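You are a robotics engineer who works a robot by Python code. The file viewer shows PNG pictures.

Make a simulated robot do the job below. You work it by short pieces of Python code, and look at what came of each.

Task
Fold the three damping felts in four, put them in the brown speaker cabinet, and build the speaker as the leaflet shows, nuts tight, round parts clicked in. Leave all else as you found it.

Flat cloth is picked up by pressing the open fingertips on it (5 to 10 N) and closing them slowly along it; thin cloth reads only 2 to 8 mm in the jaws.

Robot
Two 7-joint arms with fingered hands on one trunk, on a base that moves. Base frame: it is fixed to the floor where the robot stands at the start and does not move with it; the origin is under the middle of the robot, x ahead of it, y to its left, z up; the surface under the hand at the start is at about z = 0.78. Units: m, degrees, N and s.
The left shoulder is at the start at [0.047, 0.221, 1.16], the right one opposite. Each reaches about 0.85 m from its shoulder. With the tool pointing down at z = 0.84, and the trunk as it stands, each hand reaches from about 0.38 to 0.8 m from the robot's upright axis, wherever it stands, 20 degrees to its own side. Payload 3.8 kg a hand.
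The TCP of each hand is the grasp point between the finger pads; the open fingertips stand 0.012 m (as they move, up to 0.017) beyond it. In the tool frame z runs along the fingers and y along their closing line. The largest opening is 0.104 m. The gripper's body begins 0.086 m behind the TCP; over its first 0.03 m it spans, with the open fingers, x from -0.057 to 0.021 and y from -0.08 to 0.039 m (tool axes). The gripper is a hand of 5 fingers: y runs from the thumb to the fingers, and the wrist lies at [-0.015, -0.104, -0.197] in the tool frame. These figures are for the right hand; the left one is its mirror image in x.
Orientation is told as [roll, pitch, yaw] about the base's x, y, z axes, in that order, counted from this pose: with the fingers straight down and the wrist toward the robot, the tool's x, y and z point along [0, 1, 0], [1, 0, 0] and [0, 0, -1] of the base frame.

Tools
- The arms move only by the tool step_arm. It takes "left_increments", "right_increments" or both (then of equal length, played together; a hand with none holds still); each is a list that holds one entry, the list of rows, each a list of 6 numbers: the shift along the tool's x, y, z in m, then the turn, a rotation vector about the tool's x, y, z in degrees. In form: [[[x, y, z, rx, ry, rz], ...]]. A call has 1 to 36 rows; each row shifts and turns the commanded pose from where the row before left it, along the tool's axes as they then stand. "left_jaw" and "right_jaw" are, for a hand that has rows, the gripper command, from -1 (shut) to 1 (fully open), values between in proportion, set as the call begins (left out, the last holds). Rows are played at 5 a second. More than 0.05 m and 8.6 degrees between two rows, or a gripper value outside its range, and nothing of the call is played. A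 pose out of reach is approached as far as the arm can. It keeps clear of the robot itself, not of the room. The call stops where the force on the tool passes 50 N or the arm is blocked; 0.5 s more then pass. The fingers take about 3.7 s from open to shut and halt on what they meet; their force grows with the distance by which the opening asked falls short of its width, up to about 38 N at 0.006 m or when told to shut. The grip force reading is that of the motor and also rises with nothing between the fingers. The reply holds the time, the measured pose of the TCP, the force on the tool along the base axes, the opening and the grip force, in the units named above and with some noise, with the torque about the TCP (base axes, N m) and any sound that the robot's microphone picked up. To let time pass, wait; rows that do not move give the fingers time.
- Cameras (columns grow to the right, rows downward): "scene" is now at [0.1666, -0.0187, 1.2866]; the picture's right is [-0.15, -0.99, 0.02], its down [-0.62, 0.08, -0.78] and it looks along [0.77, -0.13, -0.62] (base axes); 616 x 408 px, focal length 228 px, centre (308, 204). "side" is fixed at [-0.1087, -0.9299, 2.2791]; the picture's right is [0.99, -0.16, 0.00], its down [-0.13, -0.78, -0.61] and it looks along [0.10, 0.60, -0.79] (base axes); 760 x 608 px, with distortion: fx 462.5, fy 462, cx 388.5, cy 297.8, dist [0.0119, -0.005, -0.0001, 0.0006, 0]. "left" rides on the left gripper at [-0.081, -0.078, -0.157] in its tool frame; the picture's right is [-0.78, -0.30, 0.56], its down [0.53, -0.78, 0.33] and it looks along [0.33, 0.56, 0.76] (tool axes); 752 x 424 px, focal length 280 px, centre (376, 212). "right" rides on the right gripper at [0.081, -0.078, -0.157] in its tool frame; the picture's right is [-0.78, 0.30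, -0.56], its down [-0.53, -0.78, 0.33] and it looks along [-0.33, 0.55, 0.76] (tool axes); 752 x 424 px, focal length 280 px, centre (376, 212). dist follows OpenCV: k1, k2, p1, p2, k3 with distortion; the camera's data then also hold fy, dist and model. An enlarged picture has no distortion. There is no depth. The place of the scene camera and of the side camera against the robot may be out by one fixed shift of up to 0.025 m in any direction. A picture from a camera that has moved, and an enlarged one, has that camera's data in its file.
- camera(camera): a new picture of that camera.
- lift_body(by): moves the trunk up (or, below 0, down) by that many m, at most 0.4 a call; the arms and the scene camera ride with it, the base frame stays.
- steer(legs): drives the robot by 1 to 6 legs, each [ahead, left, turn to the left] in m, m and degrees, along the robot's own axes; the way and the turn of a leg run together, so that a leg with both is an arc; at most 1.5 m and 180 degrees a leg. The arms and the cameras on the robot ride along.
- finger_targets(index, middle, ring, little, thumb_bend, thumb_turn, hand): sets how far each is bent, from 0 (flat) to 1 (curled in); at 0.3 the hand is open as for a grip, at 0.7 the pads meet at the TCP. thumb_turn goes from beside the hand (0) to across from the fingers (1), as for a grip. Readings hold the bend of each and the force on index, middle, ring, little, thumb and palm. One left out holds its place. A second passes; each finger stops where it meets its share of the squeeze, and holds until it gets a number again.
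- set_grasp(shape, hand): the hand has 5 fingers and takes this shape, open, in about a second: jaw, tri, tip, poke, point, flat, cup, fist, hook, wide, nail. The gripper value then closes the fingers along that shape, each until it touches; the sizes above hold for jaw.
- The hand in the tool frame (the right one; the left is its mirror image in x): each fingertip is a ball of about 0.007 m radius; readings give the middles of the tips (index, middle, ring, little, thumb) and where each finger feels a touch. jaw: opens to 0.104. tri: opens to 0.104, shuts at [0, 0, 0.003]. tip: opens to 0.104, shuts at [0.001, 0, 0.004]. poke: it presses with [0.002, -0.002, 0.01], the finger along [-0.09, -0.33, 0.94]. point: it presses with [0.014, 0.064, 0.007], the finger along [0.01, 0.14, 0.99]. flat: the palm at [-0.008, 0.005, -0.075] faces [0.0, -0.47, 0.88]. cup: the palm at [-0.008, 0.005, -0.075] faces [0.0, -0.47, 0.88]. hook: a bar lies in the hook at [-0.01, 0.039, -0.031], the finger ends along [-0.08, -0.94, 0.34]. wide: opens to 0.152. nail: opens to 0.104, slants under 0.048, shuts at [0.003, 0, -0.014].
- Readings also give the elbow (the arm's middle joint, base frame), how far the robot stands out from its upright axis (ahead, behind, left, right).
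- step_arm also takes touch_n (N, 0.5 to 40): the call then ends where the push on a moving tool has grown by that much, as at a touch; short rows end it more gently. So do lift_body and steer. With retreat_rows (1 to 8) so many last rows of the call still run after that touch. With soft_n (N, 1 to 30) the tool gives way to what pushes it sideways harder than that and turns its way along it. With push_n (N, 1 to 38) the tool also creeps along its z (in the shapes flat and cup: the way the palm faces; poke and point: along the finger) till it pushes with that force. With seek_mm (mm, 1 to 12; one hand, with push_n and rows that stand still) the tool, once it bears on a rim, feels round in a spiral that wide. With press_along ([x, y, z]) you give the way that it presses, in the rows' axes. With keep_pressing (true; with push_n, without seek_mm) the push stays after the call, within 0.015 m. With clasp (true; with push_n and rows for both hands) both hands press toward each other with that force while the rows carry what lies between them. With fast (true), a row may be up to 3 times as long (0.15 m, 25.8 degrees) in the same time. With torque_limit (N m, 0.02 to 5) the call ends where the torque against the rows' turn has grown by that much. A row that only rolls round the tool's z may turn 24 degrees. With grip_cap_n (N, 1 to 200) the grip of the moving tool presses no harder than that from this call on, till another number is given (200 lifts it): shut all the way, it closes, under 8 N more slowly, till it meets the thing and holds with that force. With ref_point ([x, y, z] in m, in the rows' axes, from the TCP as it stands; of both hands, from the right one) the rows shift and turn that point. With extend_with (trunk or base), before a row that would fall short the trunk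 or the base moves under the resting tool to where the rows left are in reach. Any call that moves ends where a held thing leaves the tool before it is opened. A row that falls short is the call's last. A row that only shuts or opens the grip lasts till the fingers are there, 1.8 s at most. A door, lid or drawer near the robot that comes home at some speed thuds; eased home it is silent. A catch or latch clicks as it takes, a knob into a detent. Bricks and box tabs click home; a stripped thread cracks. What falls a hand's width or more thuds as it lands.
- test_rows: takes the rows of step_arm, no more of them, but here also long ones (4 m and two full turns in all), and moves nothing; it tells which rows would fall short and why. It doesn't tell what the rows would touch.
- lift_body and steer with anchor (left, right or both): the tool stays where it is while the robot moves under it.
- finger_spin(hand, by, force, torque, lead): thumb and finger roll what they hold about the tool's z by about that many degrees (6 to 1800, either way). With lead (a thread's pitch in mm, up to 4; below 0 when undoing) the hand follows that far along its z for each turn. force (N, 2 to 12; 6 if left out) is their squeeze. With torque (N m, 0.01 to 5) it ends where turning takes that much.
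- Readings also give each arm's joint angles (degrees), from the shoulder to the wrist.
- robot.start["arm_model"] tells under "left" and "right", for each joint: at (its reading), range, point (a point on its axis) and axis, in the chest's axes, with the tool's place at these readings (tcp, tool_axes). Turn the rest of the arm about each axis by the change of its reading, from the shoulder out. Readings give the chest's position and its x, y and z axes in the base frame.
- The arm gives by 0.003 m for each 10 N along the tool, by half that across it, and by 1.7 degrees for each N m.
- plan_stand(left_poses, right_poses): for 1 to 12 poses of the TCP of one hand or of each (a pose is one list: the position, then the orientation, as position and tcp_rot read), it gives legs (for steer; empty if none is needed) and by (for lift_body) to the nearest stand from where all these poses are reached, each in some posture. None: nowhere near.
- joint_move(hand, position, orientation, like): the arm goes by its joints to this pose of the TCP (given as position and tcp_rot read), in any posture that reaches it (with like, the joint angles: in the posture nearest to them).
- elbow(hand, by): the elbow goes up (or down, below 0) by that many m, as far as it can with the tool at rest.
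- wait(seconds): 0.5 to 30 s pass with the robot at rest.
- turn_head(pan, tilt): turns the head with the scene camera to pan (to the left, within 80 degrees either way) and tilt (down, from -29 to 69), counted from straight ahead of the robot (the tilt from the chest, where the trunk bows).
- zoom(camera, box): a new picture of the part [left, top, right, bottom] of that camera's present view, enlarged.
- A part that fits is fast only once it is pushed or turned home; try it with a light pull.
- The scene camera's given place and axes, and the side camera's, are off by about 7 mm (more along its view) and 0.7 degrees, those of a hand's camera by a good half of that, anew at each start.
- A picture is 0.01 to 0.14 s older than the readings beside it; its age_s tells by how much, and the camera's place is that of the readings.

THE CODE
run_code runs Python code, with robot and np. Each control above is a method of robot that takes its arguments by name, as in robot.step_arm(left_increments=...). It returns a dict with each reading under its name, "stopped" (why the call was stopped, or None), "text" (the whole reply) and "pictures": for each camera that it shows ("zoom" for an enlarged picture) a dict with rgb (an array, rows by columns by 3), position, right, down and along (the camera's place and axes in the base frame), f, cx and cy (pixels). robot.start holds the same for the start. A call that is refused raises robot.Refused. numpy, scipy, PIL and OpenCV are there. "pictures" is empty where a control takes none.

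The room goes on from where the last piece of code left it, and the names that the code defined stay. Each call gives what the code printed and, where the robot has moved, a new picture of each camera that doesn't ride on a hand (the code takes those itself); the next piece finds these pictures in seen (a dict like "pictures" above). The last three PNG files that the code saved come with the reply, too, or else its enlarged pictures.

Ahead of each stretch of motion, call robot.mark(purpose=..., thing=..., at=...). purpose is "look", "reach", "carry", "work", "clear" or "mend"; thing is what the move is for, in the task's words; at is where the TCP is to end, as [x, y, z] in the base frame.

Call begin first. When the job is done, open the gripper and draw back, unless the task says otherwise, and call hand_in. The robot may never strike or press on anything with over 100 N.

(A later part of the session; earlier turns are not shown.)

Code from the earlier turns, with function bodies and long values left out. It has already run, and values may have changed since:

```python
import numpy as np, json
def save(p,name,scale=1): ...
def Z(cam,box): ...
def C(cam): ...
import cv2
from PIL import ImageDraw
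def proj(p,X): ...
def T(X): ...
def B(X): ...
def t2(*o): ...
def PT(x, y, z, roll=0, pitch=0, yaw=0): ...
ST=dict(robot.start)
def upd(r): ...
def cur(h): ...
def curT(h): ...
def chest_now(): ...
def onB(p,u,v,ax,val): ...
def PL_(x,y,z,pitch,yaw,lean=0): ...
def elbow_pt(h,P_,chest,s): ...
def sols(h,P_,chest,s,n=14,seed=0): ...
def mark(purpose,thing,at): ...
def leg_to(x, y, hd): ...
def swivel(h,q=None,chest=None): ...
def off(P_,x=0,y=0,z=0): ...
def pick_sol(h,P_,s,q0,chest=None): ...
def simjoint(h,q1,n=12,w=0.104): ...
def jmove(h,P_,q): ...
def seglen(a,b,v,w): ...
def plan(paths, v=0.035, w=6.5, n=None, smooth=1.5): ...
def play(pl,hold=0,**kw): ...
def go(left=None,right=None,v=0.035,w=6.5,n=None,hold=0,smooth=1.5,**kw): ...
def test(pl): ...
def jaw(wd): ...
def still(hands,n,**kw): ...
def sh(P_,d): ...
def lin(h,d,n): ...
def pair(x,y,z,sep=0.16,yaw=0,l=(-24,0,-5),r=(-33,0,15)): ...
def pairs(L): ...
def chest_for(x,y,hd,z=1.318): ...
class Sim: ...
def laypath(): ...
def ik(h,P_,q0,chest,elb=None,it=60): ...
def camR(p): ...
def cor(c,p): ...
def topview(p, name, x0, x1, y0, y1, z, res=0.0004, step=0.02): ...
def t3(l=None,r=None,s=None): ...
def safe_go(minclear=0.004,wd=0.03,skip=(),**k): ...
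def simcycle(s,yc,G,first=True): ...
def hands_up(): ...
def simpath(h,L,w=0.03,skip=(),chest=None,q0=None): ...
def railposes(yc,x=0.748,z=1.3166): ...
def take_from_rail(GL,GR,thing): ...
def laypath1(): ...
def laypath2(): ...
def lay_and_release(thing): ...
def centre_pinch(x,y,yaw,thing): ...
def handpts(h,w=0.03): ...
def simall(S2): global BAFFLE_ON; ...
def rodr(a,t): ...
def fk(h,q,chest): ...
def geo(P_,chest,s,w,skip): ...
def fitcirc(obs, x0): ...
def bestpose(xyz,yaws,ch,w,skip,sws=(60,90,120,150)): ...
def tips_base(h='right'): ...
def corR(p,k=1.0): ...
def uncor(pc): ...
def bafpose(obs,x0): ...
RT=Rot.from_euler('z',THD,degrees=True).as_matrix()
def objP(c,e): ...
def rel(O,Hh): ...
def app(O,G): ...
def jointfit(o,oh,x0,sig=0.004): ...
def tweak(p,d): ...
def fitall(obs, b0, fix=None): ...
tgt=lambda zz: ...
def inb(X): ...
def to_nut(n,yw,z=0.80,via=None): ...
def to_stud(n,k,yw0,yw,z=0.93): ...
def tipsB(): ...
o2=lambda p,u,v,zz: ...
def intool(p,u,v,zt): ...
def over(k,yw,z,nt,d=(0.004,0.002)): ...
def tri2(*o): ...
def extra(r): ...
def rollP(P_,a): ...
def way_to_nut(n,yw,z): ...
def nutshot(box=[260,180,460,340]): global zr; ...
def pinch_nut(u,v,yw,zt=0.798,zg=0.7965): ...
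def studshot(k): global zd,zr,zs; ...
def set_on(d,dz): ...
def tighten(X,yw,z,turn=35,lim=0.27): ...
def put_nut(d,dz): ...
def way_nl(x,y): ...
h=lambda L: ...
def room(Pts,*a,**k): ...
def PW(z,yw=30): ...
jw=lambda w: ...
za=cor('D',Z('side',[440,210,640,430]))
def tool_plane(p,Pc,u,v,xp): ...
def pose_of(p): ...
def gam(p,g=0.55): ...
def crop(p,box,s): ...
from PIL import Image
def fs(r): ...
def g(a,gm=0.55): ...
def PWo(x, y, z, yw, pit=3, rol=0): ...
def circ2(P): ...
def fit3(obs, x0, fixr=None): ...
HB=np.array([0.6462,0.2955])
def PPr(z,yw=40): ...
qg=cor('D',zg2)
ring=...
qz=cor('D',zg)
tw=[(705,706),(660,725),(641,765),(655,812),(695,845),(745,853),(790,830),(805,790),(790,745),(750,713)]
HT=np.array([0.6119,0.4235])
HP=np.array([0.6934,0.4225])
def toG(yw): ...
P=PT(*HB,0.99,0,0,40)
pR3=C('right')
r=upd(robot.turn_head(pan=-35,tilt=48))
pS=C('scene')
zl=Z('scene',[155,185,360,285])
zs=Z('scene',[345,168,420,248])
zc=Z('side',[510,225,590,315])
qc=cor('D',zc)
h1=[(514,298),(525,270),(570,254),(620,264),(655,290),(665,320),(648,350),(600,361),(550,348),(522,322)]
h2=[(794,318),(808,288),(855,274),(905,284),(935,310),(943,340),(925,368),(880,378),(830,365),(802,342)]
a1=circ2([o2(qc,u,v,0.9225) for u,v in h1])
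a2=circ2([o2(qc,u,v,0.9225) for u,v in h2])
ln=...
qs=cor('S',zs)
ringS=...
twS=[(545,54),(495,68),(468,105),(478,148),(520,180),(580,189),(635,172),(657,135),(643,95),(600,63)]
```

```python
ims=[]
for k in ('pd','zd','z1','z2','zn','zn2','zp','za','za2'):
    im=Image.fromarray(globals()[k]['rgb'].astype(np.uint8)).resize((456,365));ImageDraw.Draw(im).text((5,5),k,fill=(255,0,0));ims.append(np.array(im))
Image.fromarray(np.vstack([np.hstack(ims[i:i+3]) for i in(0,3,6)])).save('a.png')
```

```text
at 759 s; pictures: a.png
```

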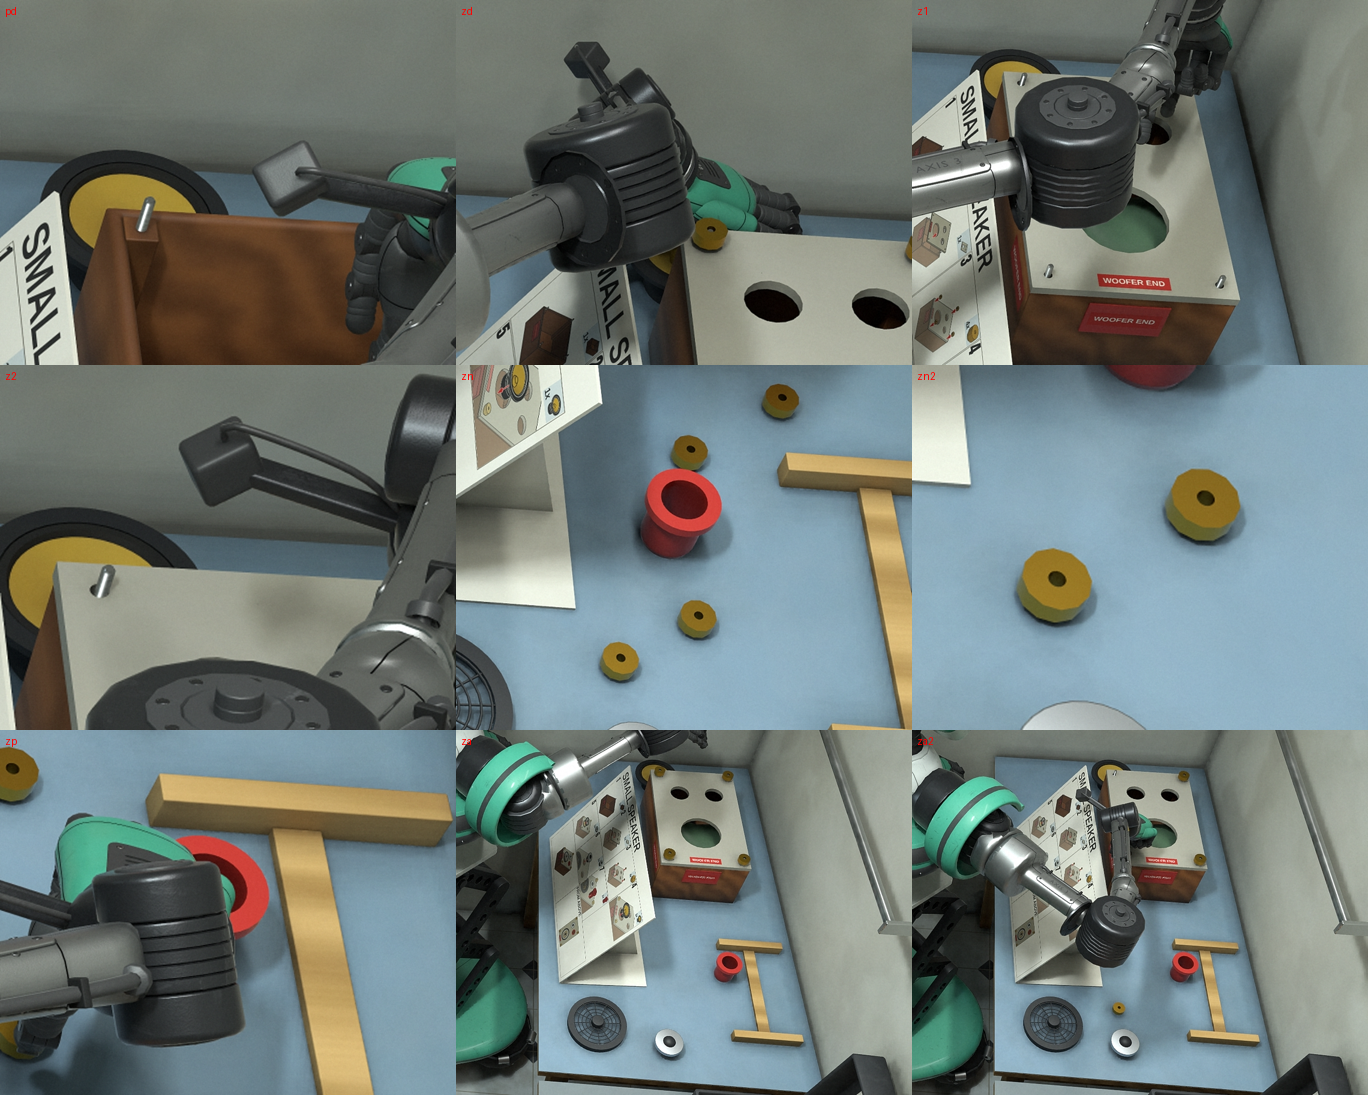

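```python
A=topview(cor('D',za),None,0.56,0.73,0.2,0.46,0.9225,res=0.00025)
Bq=topview(qc,None,0.56,0.73,0.2,0.46,0.9225,res=0.00025)
Image.fromarray(np.hstack([A,Bq]).astype(np.uint8)).transpose(Image.ROTATE_270).save('a.png') if False else Image.fromarray(np.vstack([A,Bq]).astype(np.uint8)).save('a.png')
def edgefit(p,c0,r0,z,n=60,span=0.006,sign=1,sel=None):
    im=np.asarray(p['rgb']).astype(np.float32).mean(2);P=[]
    for a in np.linspace(0,2*np.pi,n,endpoint=False):
        if sel and not sel(np.degrees(a)): continue
        rs=np.linspace(r0-span,r0+span,81);X=np.stack([c0[0]+rs*np.cos(a),c0[1]+rs*np.sin(a),np.full_like(rs,z)],-1)
        uv=proj(p,X@RT.T).astype(np.float32);v=cv2.remap(im,uv[None,:,0]-0.5,uv[None,:,1]-0.5,cv2.INTER_CUBIC)[0]
        d=sign*np.gradient(np.convolve(np.pad(v,3,'edge'),np.ones(7)/7,'valid'));i=np.argmax(d[4:-4])+4;P.append(X[i])
    P=np.array(P)
    for _ in range(3):
        f=circ2(P);e=np.abs(np.hypot(*(P[:,:2]-f[:2]).T)-f[2]);P=P[e<max(2*e.std()+e.mean(),0.0003)]
    return circ2(P)
near=lambda a:160<a<335
qa=cor('D',za)
for nm,p in(('old',qa),('new',qc)):
    print(nm,edgefit(p,(0.607,0.4146),0.022,0.9225,sel=near,span=0.004),edgefit(p,(0.6884,0.4137),0.022,0.9225,sel=near,span=0.004))
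print('old big',edgefit(qa,(0.642,0.289),0.046,0.9225,sel=near))
print('new woofer bottom edge',edgefit(qc,(0.643,0.289),0.0535,0.9225,sel=near,span=0.004))
print('new woofer top edge (far side)',edgefit(qc,(0.644,0.292),0.0535,0.9225,sel=lambda a:a<140 or a>350,span=0.004))
```

```text
old [0.6071 0.4104 0.0219 0.0004] [0.687  0.4088 0.0213 0.0005]
new [0.6074 0.4145 0.022  0.0001] [0.6885 0.4135 0.0215 0.0001]
old big [0.6406 0.2833 0.0449 0.0002]
new woofer bottom edge [0.6436 0.2897 0.0534 0.0001]
new woofer top edge (far side) [0.6449 0.2934 0.0535 0.0001]
at 759 s; pictures: a.png
```

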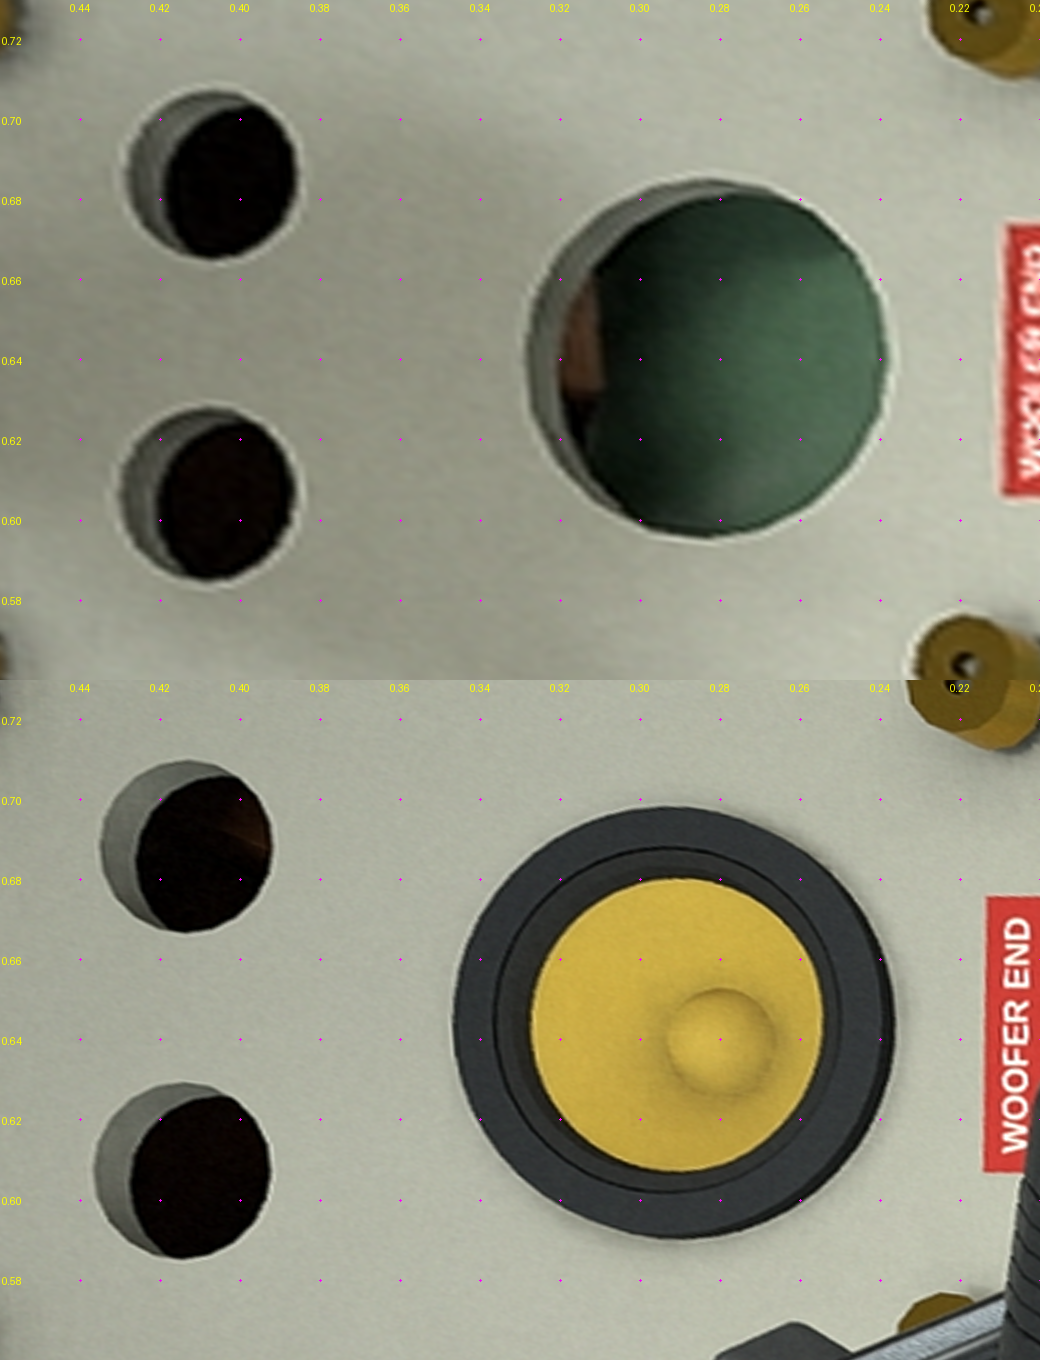

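```python
GR=np.array([0.406,-0.150]);YG=42
def PG(z,xy=None): return off(PT(*(GR if xy is None else xy),z,0,0,YG),0.002,0,0)
W=[PT(0.585,-0.10,0.945,0,0,32),PT(0.48,-0.165,0.885,0,0,YG),PG(0.85),PG(0.838)]
with Sim() as s: s.go('toG',{'right':W},w=0.05,v=0.03)
mark('reach','grille',PG(0.807)[0])
r=safe_go(right=W,wd=0.05,v=[0.03,0.03,0.025,0.012],minclear=0.015,right_jaw=jw(0.042));fs(r)
print(curT('right'),ST['right_joint angles'])
zR=Z('right',[260,190,460,360]);Image.fromarray(g(zR,0.55)).resize((1504,848),Image.LANCZOS).save('a.png')
zS=Z('scene',[345,180,420,248]);Image.fromarray(g(zS,0.6)).resize((1232,816),Image.LANCZOS).save('b.png')
```

```text
toG r (0.033, 'leaf', 19) row 4 / 14 err 0.0001 [ 109  128 -132  122   80  -35  -25] (93.2, 0.354, -0.283)
['right_position: [0.3603, -0.2408, 0.8379]']
['right_tcp_rot: [0.1, 0.0, 28.1]']
['right_wrist_force: [0.4, 0.3, 0.3]']
['right_width: 0.0418']
['right_gripper_force: 0.0']
['right_bend: [0.54, 0.54, 0.54, 0.54, 0.54, 1.0]']
['right_finger forces: [0.1, 0.1, 0.0, 0.0, 0.1, 0.1]']
['right_fingertips: [[0.0061, 0.0283, 0.0043], [-0.0107, 0.0282, 0.0037], [-0.0275, 0.0283, -0.0002], [-0.0422, 0.0308, -0.0121], [-0.0003, -0.0293, 0.0033]]']
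[]
stopped None
["right joints allow a turn about the tool's z of: [0.0, -180.0]", 'stops so far: 3']
[ 0.4074 -0.1476  0.8379  0.1     0.     41.9373] [102.7, 123.2, -129.8, 120.9, 81.7, -30.3, -22.3]
at 763 s; pictures: scene, side, a.png, b.png
```

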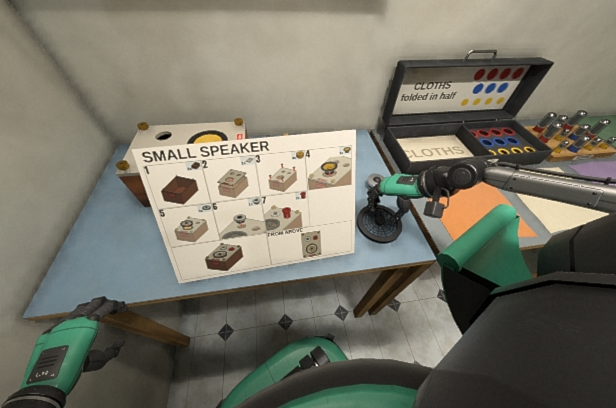

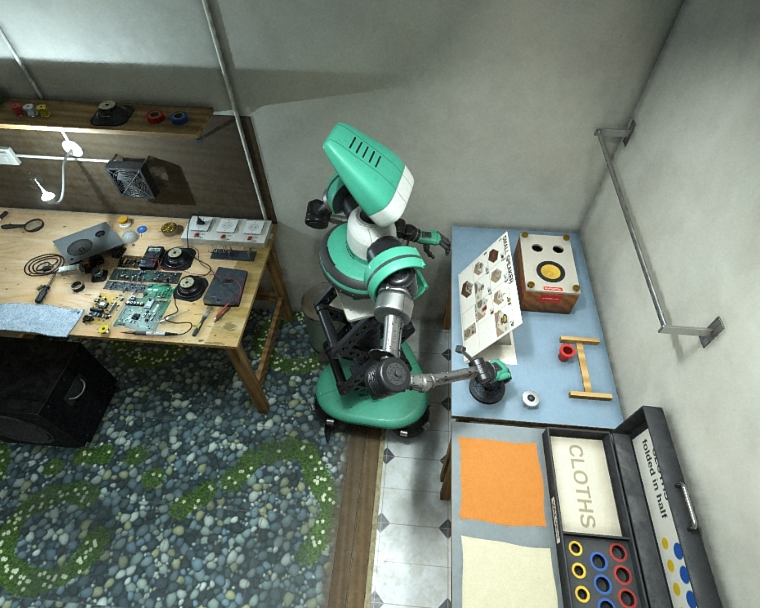

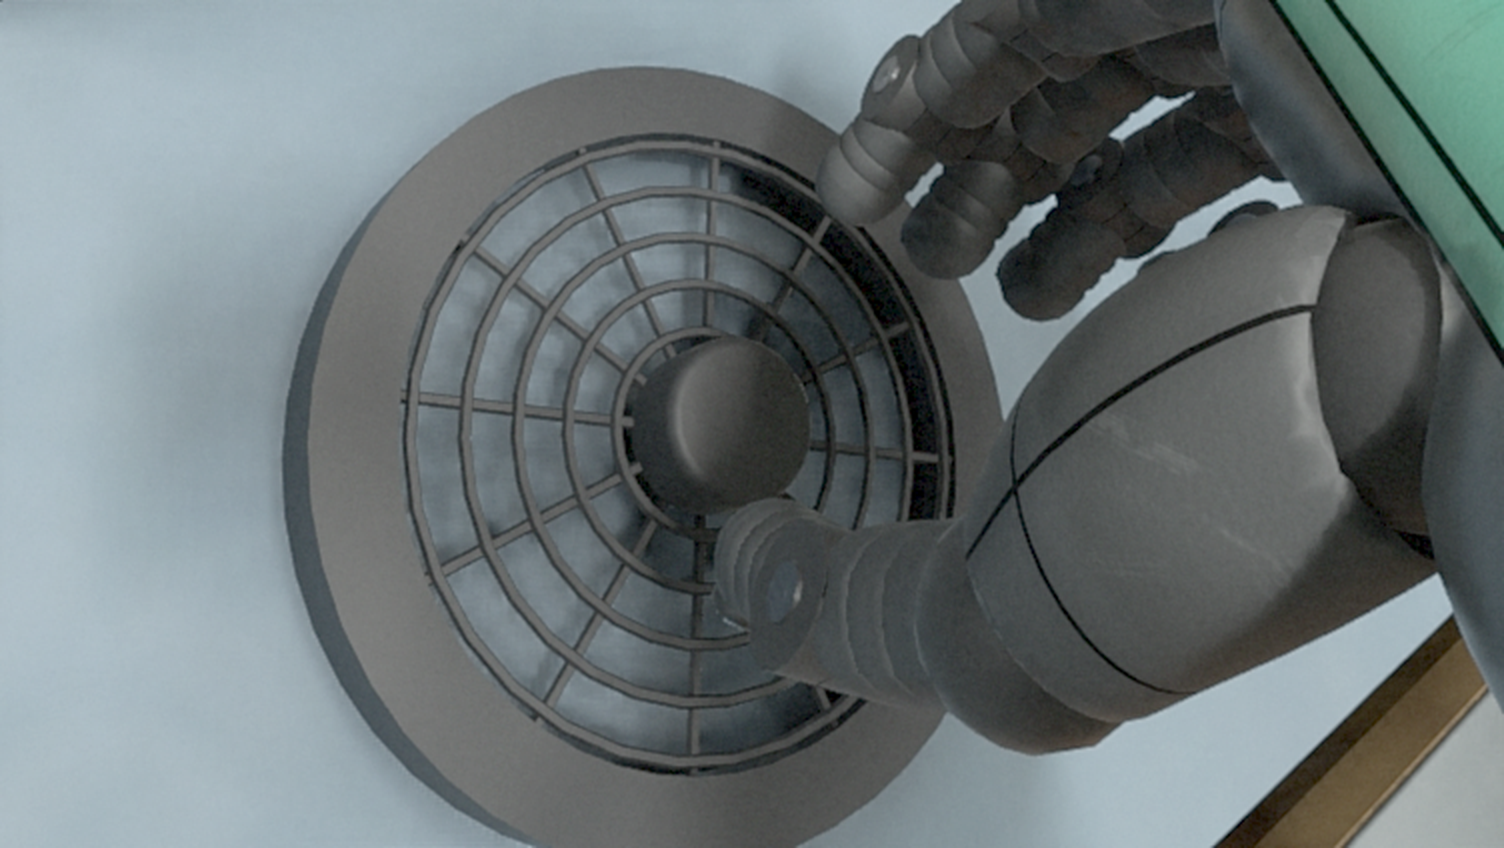

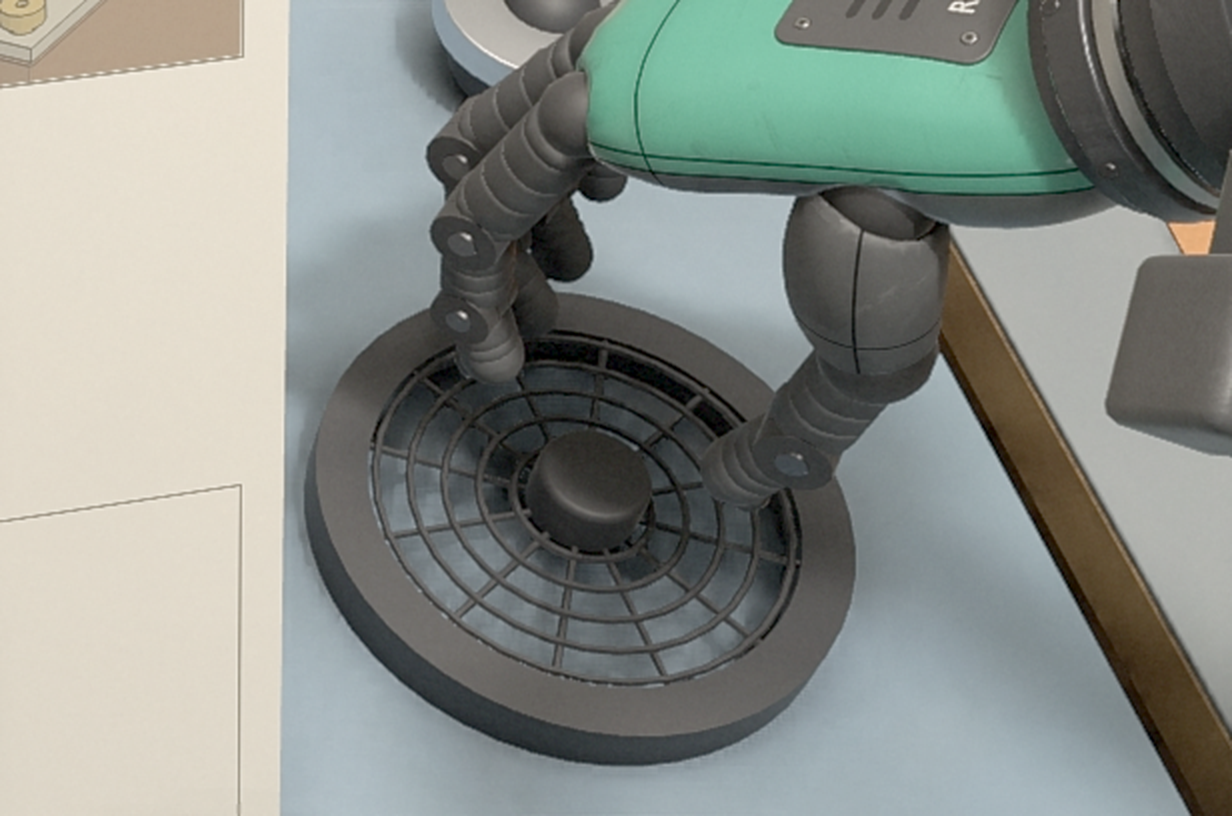

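```python
qR=corR(zR);qS=cor('S',zS)
Pc=cur('right');tips=[T(Pc[0]+Pc[1]@np.array(t)) for t in ST['right_fingertips']]
print('tips',np.round(tips[0],4),np.round(tips[4],4))
print('index tri',t2((qR,862,182),(qS,492,352)),'thumb',t2((qR,762,560),(qS,738,470)))
print('knob top tri',t2((qR,739,410),(qS,594,474)))
rR=[(640,67),(520,90),(420,160),(345,265),(312,390),(312,520),(350,655),(430,770),(520,832),(750,88),(830,130),(965,290),(1000,410)]
rS=[(430,308),(360,350),(320,420),(322,510),(370,600),(460,680),(580,730),(700,733),(800,690),(850,610),(850,520),(610,297),(700,330),(770,385)]
print(fit3([(qR,rR,0)],[0.405,-0.15,0.797,0,0,0.0615],{0:0.0615}))
print(fit3([(qS,rS,0)],[0.405,-0.15,0.797,0,0,0.0615],{0:0.0615}))
for z in (0.794,0.797): print(z,circ2([o2(qR,u,v,z) for u,v in rR]),np.round(o2(qR,739,410,z+0.011),4))
for nm,q_,uv in(('R idx',qR,(862,182)),('S idx',qS,(492,352))): print(nm,np.round(2*proj(q_,B(tips[0])),0),uv)
print('S thumb',np.round(2*proj(qS,B(tips[4])),0))
```

```text
tips [ 0.4244 -0.1242  0.8336] [ 0.3858 -0.1674  0.8346]
index tri (array([ 0.4179, -0.1259,  0.8397]), array([0.0008, 0.0008])) thumb (array([ 0.3764, -0.1647,  0.8461]), array([0.0008, 0.0008]))
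knob top tri (array([ 0.3984, -0.1493,  0.8167]), array([0.0015, 0.0015]))
(array([ 0.4056, -0.1515,  0.797 , -0.0035, -0.0039,  0.0615]), 0.00023)
(array([ 0.3985, -0.1515,  0.8034, -0.0057, -0.0095,  0.0615]), 0.00046)
0.794 [ 0.4075 -0.1517  0.0626  0.0002] [ 0.4074 -0.15    0.805 ]
0.797 [ 0.4057 -0.1515  0.0616  0.0002] [ 0.4056 -0.1498  0.808 ]
R idx [861. 173.] (862, 182)
S idx [469. 343.] (492, 352)
S thumb [715. 459.]
at 763 s; pictures: none, as the robot has not moved
```

```python
GR=np.array([0.4056,-0.1508])
mark('reach','grille',PG(0.808)[0])
r=go(right=[PG(0.816)],v=0.012,right_jaw=jw(0.038));assert not r['stopped']
r=go(right=[PG(0.804)],v=0.003,touch_n=2);fs(r);print(curT('right'))
```

```text
['right_position: [0.3569, -0.2414, 0.8079]']
['right_tcp_rot: [0.1, -0.2, 28.6]']
['right_wrist_force: [0.4, 0.3, 1.1]']
['right_width: 0.038']
['right_gripper_force: 0.1']
['right_bend: [0.55, 0.55, 0.55, 0.55, 0.56, 1.0]']
['right_finger forces: [0.1, 0.5, 0.1, 0.0, 0.2, 0.0]']
['right_fingertips: [[0.0058, 0.0254, 0.0037], [-0.0103, 0.0257, 0.0041], [-0.0274, 0.026, -0.0001], [-0.0419, 0.0285, -0.0112], [0.0005, -0.0264, 0.0031]]']
['right_touch: [-, [-0.007, 0.0236, 0.0122], -, -, -]']
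stopped stopped in row 6 (right hand): the force on the tool changed by as much as was asked; the commanded pose now lies on the row's line, as far along as the tool got
["right joints allow a turn about the tool's z of: [0.0, 0.0]", 'stops so far: 3', "stopped in row 6 (right hand): the force on the tool changed by as much as was asked; the commanded pose now lies on the row's line, as far along as the tool got"]
[ 0.4043 -0.149   0.8079  0.1    -0.2    42.4373]
at 765 s; pictures: scene, side
```

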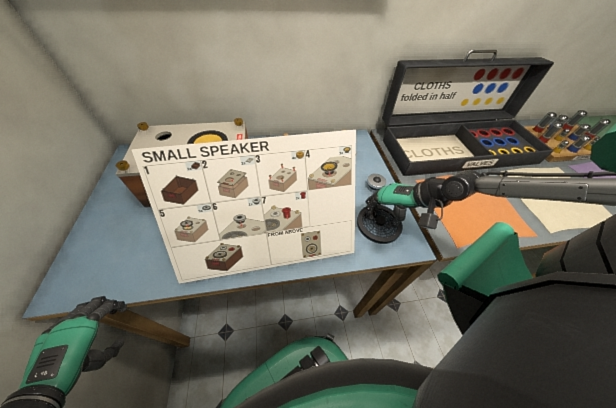

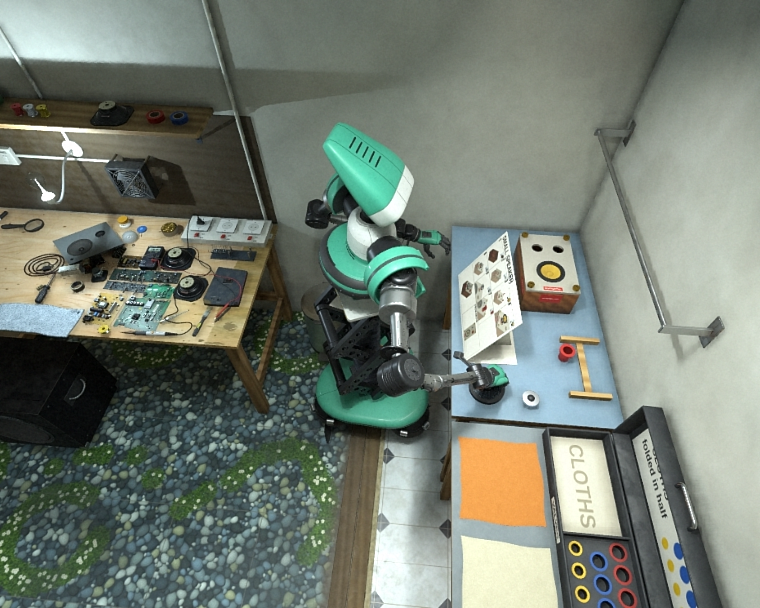

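```python
r=still(['right'],1,right_jaw=jw(0.008),grip_cap_n=14);fs(r);print(curT('right'),ST['right_joint angles'])
zR=Z('right',[260,190,460,360]);Image.fromarray(g(zR,0.55)).resize((1504,848),Image.LANCZOS).save('a.png')
zS=Z('scene',[345,180,420,248]);Image.fromarray(g(zS,0.6)).resize((1232,816),Image.LANCZOS).save('b.png')
```

```text
['right_position: [0.3565, -0.2416, 0.8077]']
['right_tcp_rot: [0.2, -0.3, 28.6]']
['right_wrist_force: [0.3, 0.2, 0.2]']
['right_width: 0.019']
['right_gripper_force: 9.5']
['right_bend: [0.64, 0.63, 0.67, 0.67, 0.63, 1.0]']
['right_finger forces: [3.7, 3.0, 0.0, 0.0, 7.2, 0.0]']
['right_fingertips: [[0.006, 0.0147, 0.0037], [-0.0114, 0.0168, 0.004], [-0.0267, 0.0112, -0.0008], [-0.0426, 0.0133, -0.0114], [-0.0001, -0.0158, 0.0017]]']
['right_touch: [[0.0032, 0.0122, 0.0038], [-0.0088, 0.0122, 0.0042], -, -, [-0.0002, -0.011, 0.0029]]']
stopped None
["right joints allow a turn about the tool's z of: [0.0, 0.0]", 'stops so far: 3']
[ 0.4039 -0.1493  0.8077  0.2    -0.3    42.4373] [92.5, 115.7, -129.7, 117.2, 85.7, -18.4, -23.2]
at 767 s; pictures: scene, side, a.png, b.png
```

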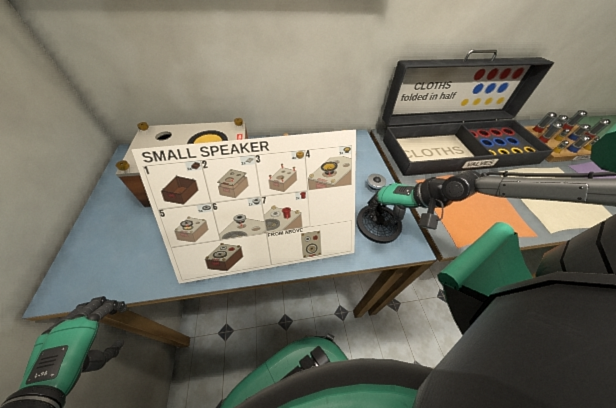

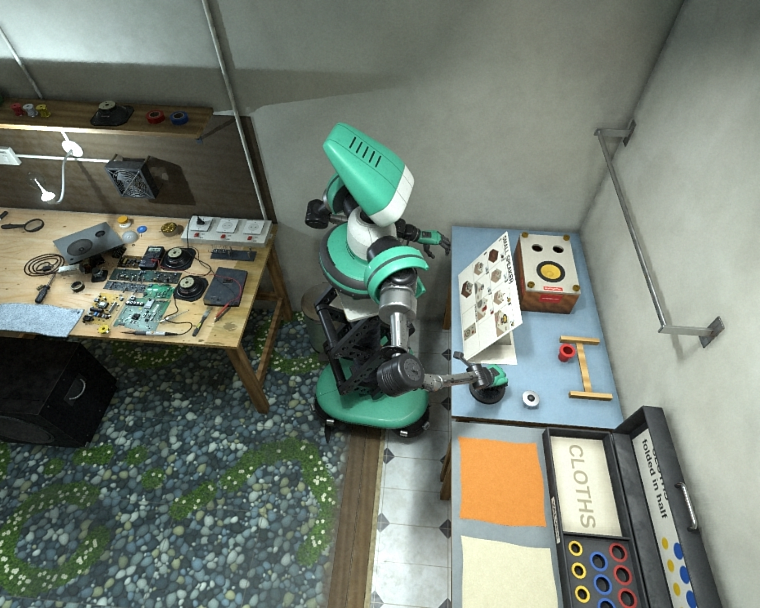

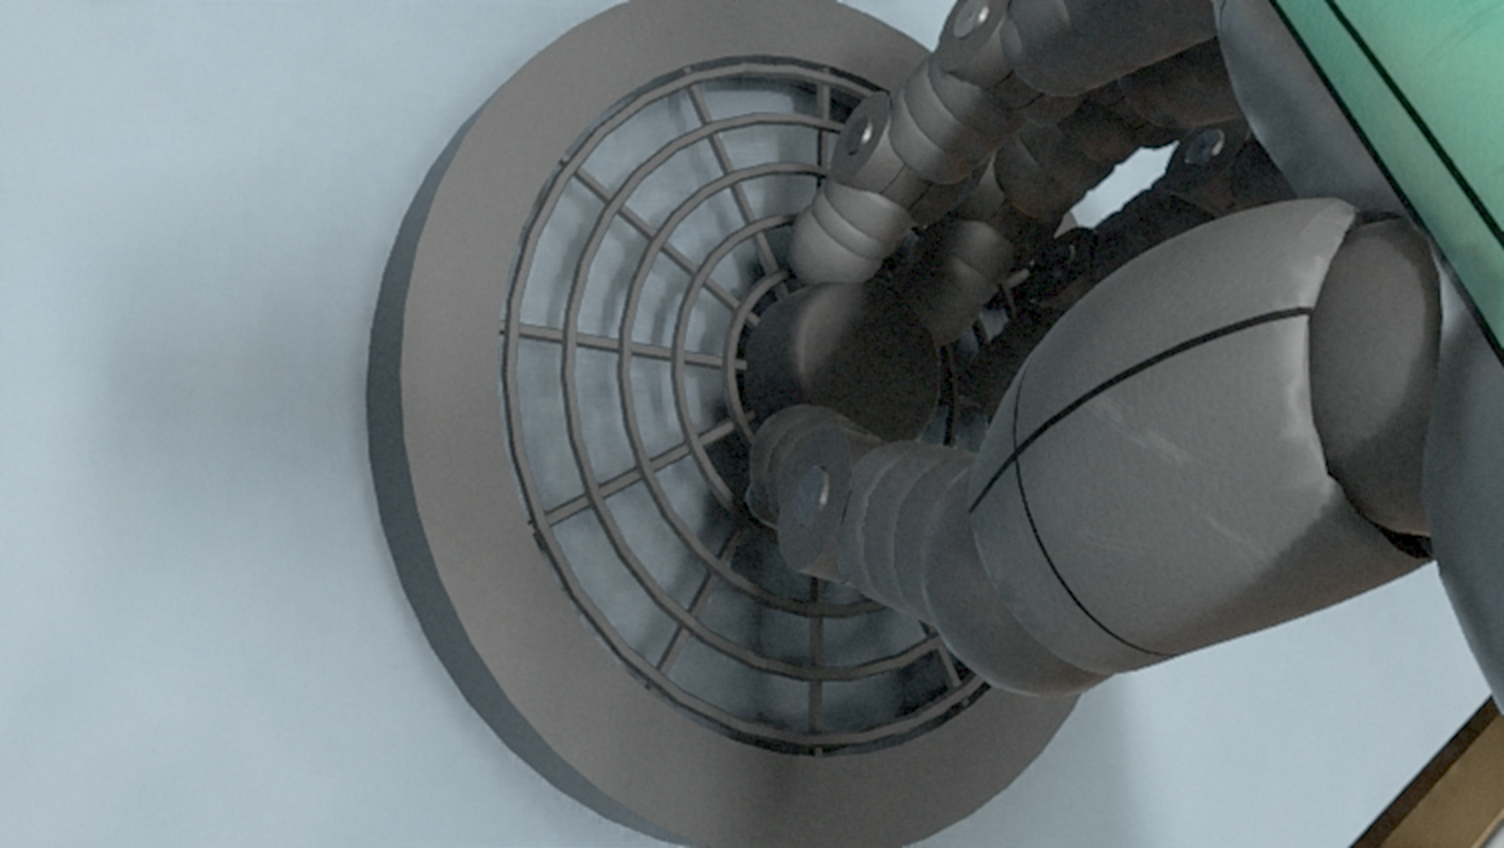

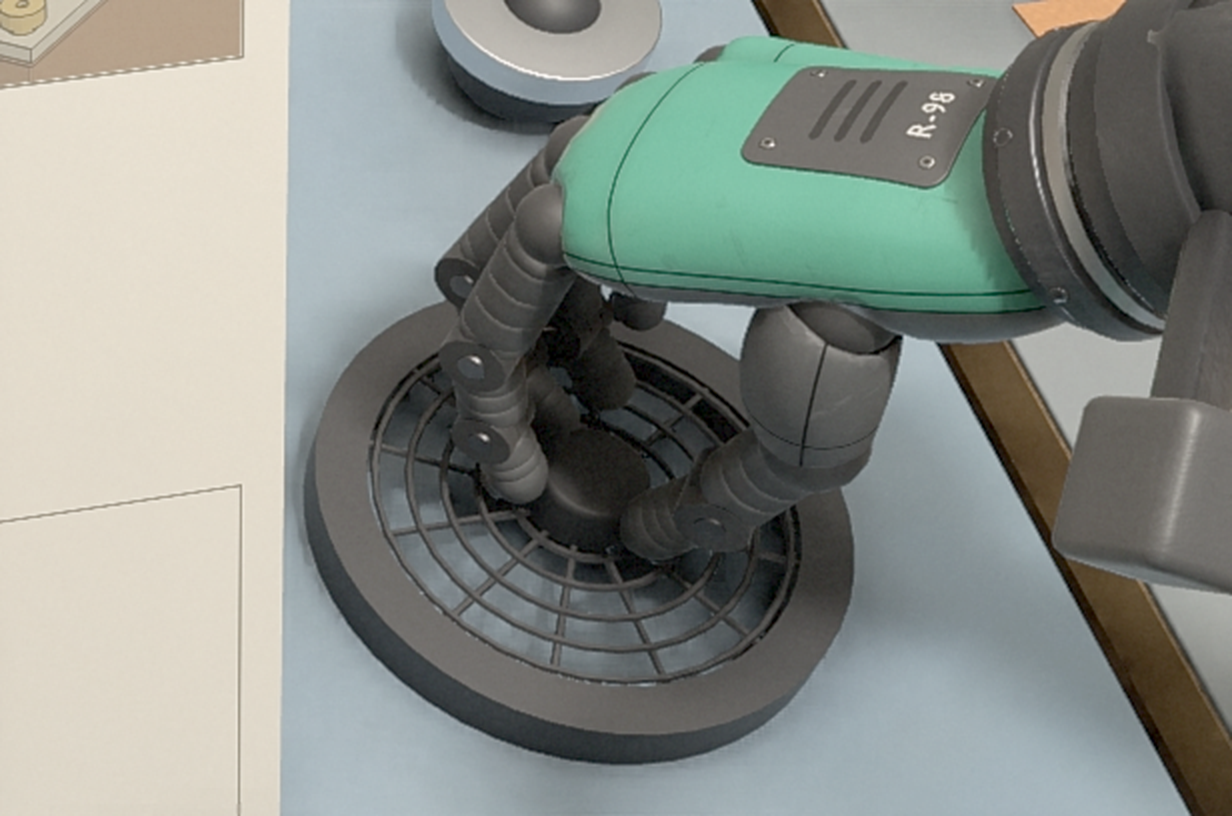

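```python
print(swivel('right',ST['right_joint angles'],chest_now()),T(ST['right_elbow']))
def PGH(z,xy=None,yw=42): return off(PT(*(HB if xy is None else xy),z,0,0,yw),0.002,0,0)
WG=[PG(0.83),PT(0.425,-0.165,0.88,0,0,42),PT(0.54,-0.165,0.93,0,0,42),PT(0.62,-0.06,0.98,0,0,42),PT(0.64,0.15,0.99,0,0,42),PGH(0.98),PGH(0.962)]
for sw in (None,55,95):
  with Sim() as s:
    if sw: s.elbow('right',sw)
    s.go('a',{'right':WG[:4]},w=0.02,v=0.03,skip=('table',))
    s.go('b',{'right':WG[4:]},w=0.02,v=0.03,skip=('cab',))
    s.go('c',{'right':[PGH(0.935)]},w=0.02,v=0.03,skip=('cab',))
```

```text
(111.4, 0.375) [ 0.1089 -0.342   1.2072]
   a r (0.057, 'leaf', 19) row 10 / 14 err 0.0002 [ 115   83 -120   92   99  -45  -12] (97.4, 0.474, -0.294)
   b r (0.073, 'leaf', 19) row 0 / 15 err 0.0001 [  92   28 -100   61   80  -46   22] (97.7, 0.565, -0.043)
   c r (0.057, 'leaf', 19) row 2 / 3 err 0.0001 [ 89  27 -98  59  78 -44  22] (96.0, 0.569, -0.04)
   elbow by -0.14
   a r (0.057, 'leaf', 19) row 10 / 14 err 0.0002 [ 130   82 -138   92  102  -42  -13] (100.7, 0.474, -0.292)
   b r (0.073, 'leaf', 19) row 0 / 15 err 0.0001 [  98   26 -111   61   89  -41   23] (108.0, 0.565, -0.037)
   c r (0.057, 'leaf', 19) row 2 / 3 err 0.0001 [  94   26 -109   59   86  -39   23] (105.8, 0.569, -0.035)
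   elbow by -0.055
   a r (0.057, 'leaf', 19) row 10 / 14 err 0.0 [ 127   82 -134   92  101  -43  -13] (99.9, 0.474, -0.293)
   b r (0.073, 'leaf', 19) row 0 / 15 err 0.0001 [  97   27 -108   61   86  -42   23] (105.2, 0.565, -0.039)
   c r (0.057, 'leaf', 19) row 2 / 3 err 0.0001 [  93   26 -106   59   83  -41   23] (103.0, 0.569, -0.036)
at 767 s; pictures: none, as the robot has not moved
```

```python
mark('carry','grille',PGH(0.95)[0])
WG[-1]=PGH(0.95)
r=safe_go(right=WG,wd=0.02,v=[0.012,0.025,0.03,0.03,0.035,0.03,0.015],minclear=0.02,skip=('table','cab'),smooth=2);fs(r)
print(curT('right'),ST['right_joint angles'],T(ST['right_elbow']))
zR=Z('right',[250,165,470,365]);Image.fromarray(g(zR,0.55)).resize((1504,848),Image.LANCZOS).save('a.png')
zS=Z('scene',[170,100,250,160]);Image.fromarray(g(zS,0.6)).resize((1232,816),Image.LANCZOS).save('b.png')
zD=Z('side',[525,240,585,300]);Image.fromarray(g(zD,0.6)).resize((1520,1216),Image.LANCZOS).save('d.png')
```

```text
['right_position: [0.6999, 0.1324, 0.9469]']
['right_tcp_rot: [-0.4, 0.4, 27.8]']
['right_wrist_force: [0.4, 0.2, 0.4]']
['right_width: 0.0179']
['right_gripper_force: 9.9']
['right_bend: [0.64, 0.62, 0.67, 0.67, 0.63, 1.0]']
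['right_finger forces: [5.5, 4.7, 0.0, 0.1, 7.8, 0.0]']
['right_fingertips: [[0.0048, 0.0155, 0.0035], [-0.01, 0.0172, 0.0045], [-0.0267, 0.0112, -0.0008], [-0.0426, 0.0133, -0.0114], [0.0007, -0.0159, 0.0031]]']
['right_touch: [[0.0032, 0.0109, 0.0044], [-0.008, 0.0124, 0.0041], -, -, [-0.0013, -0.0114, 0.0034]]']
stopped None
["right joints allow a turn about the tool's z of: [70.0, -40.0]", 'stops so far: 3']
[ 0.6479  0.296   0.9469 -0.4     0.4    41.6373] [93.0, 25.2, -104.7, 56.7, 84.4, -42.6, 21.1] [ 0.3811 -0.0205  1.2098]
at 774 s; pictures: scene, side, a.png, b.png, d.png
```

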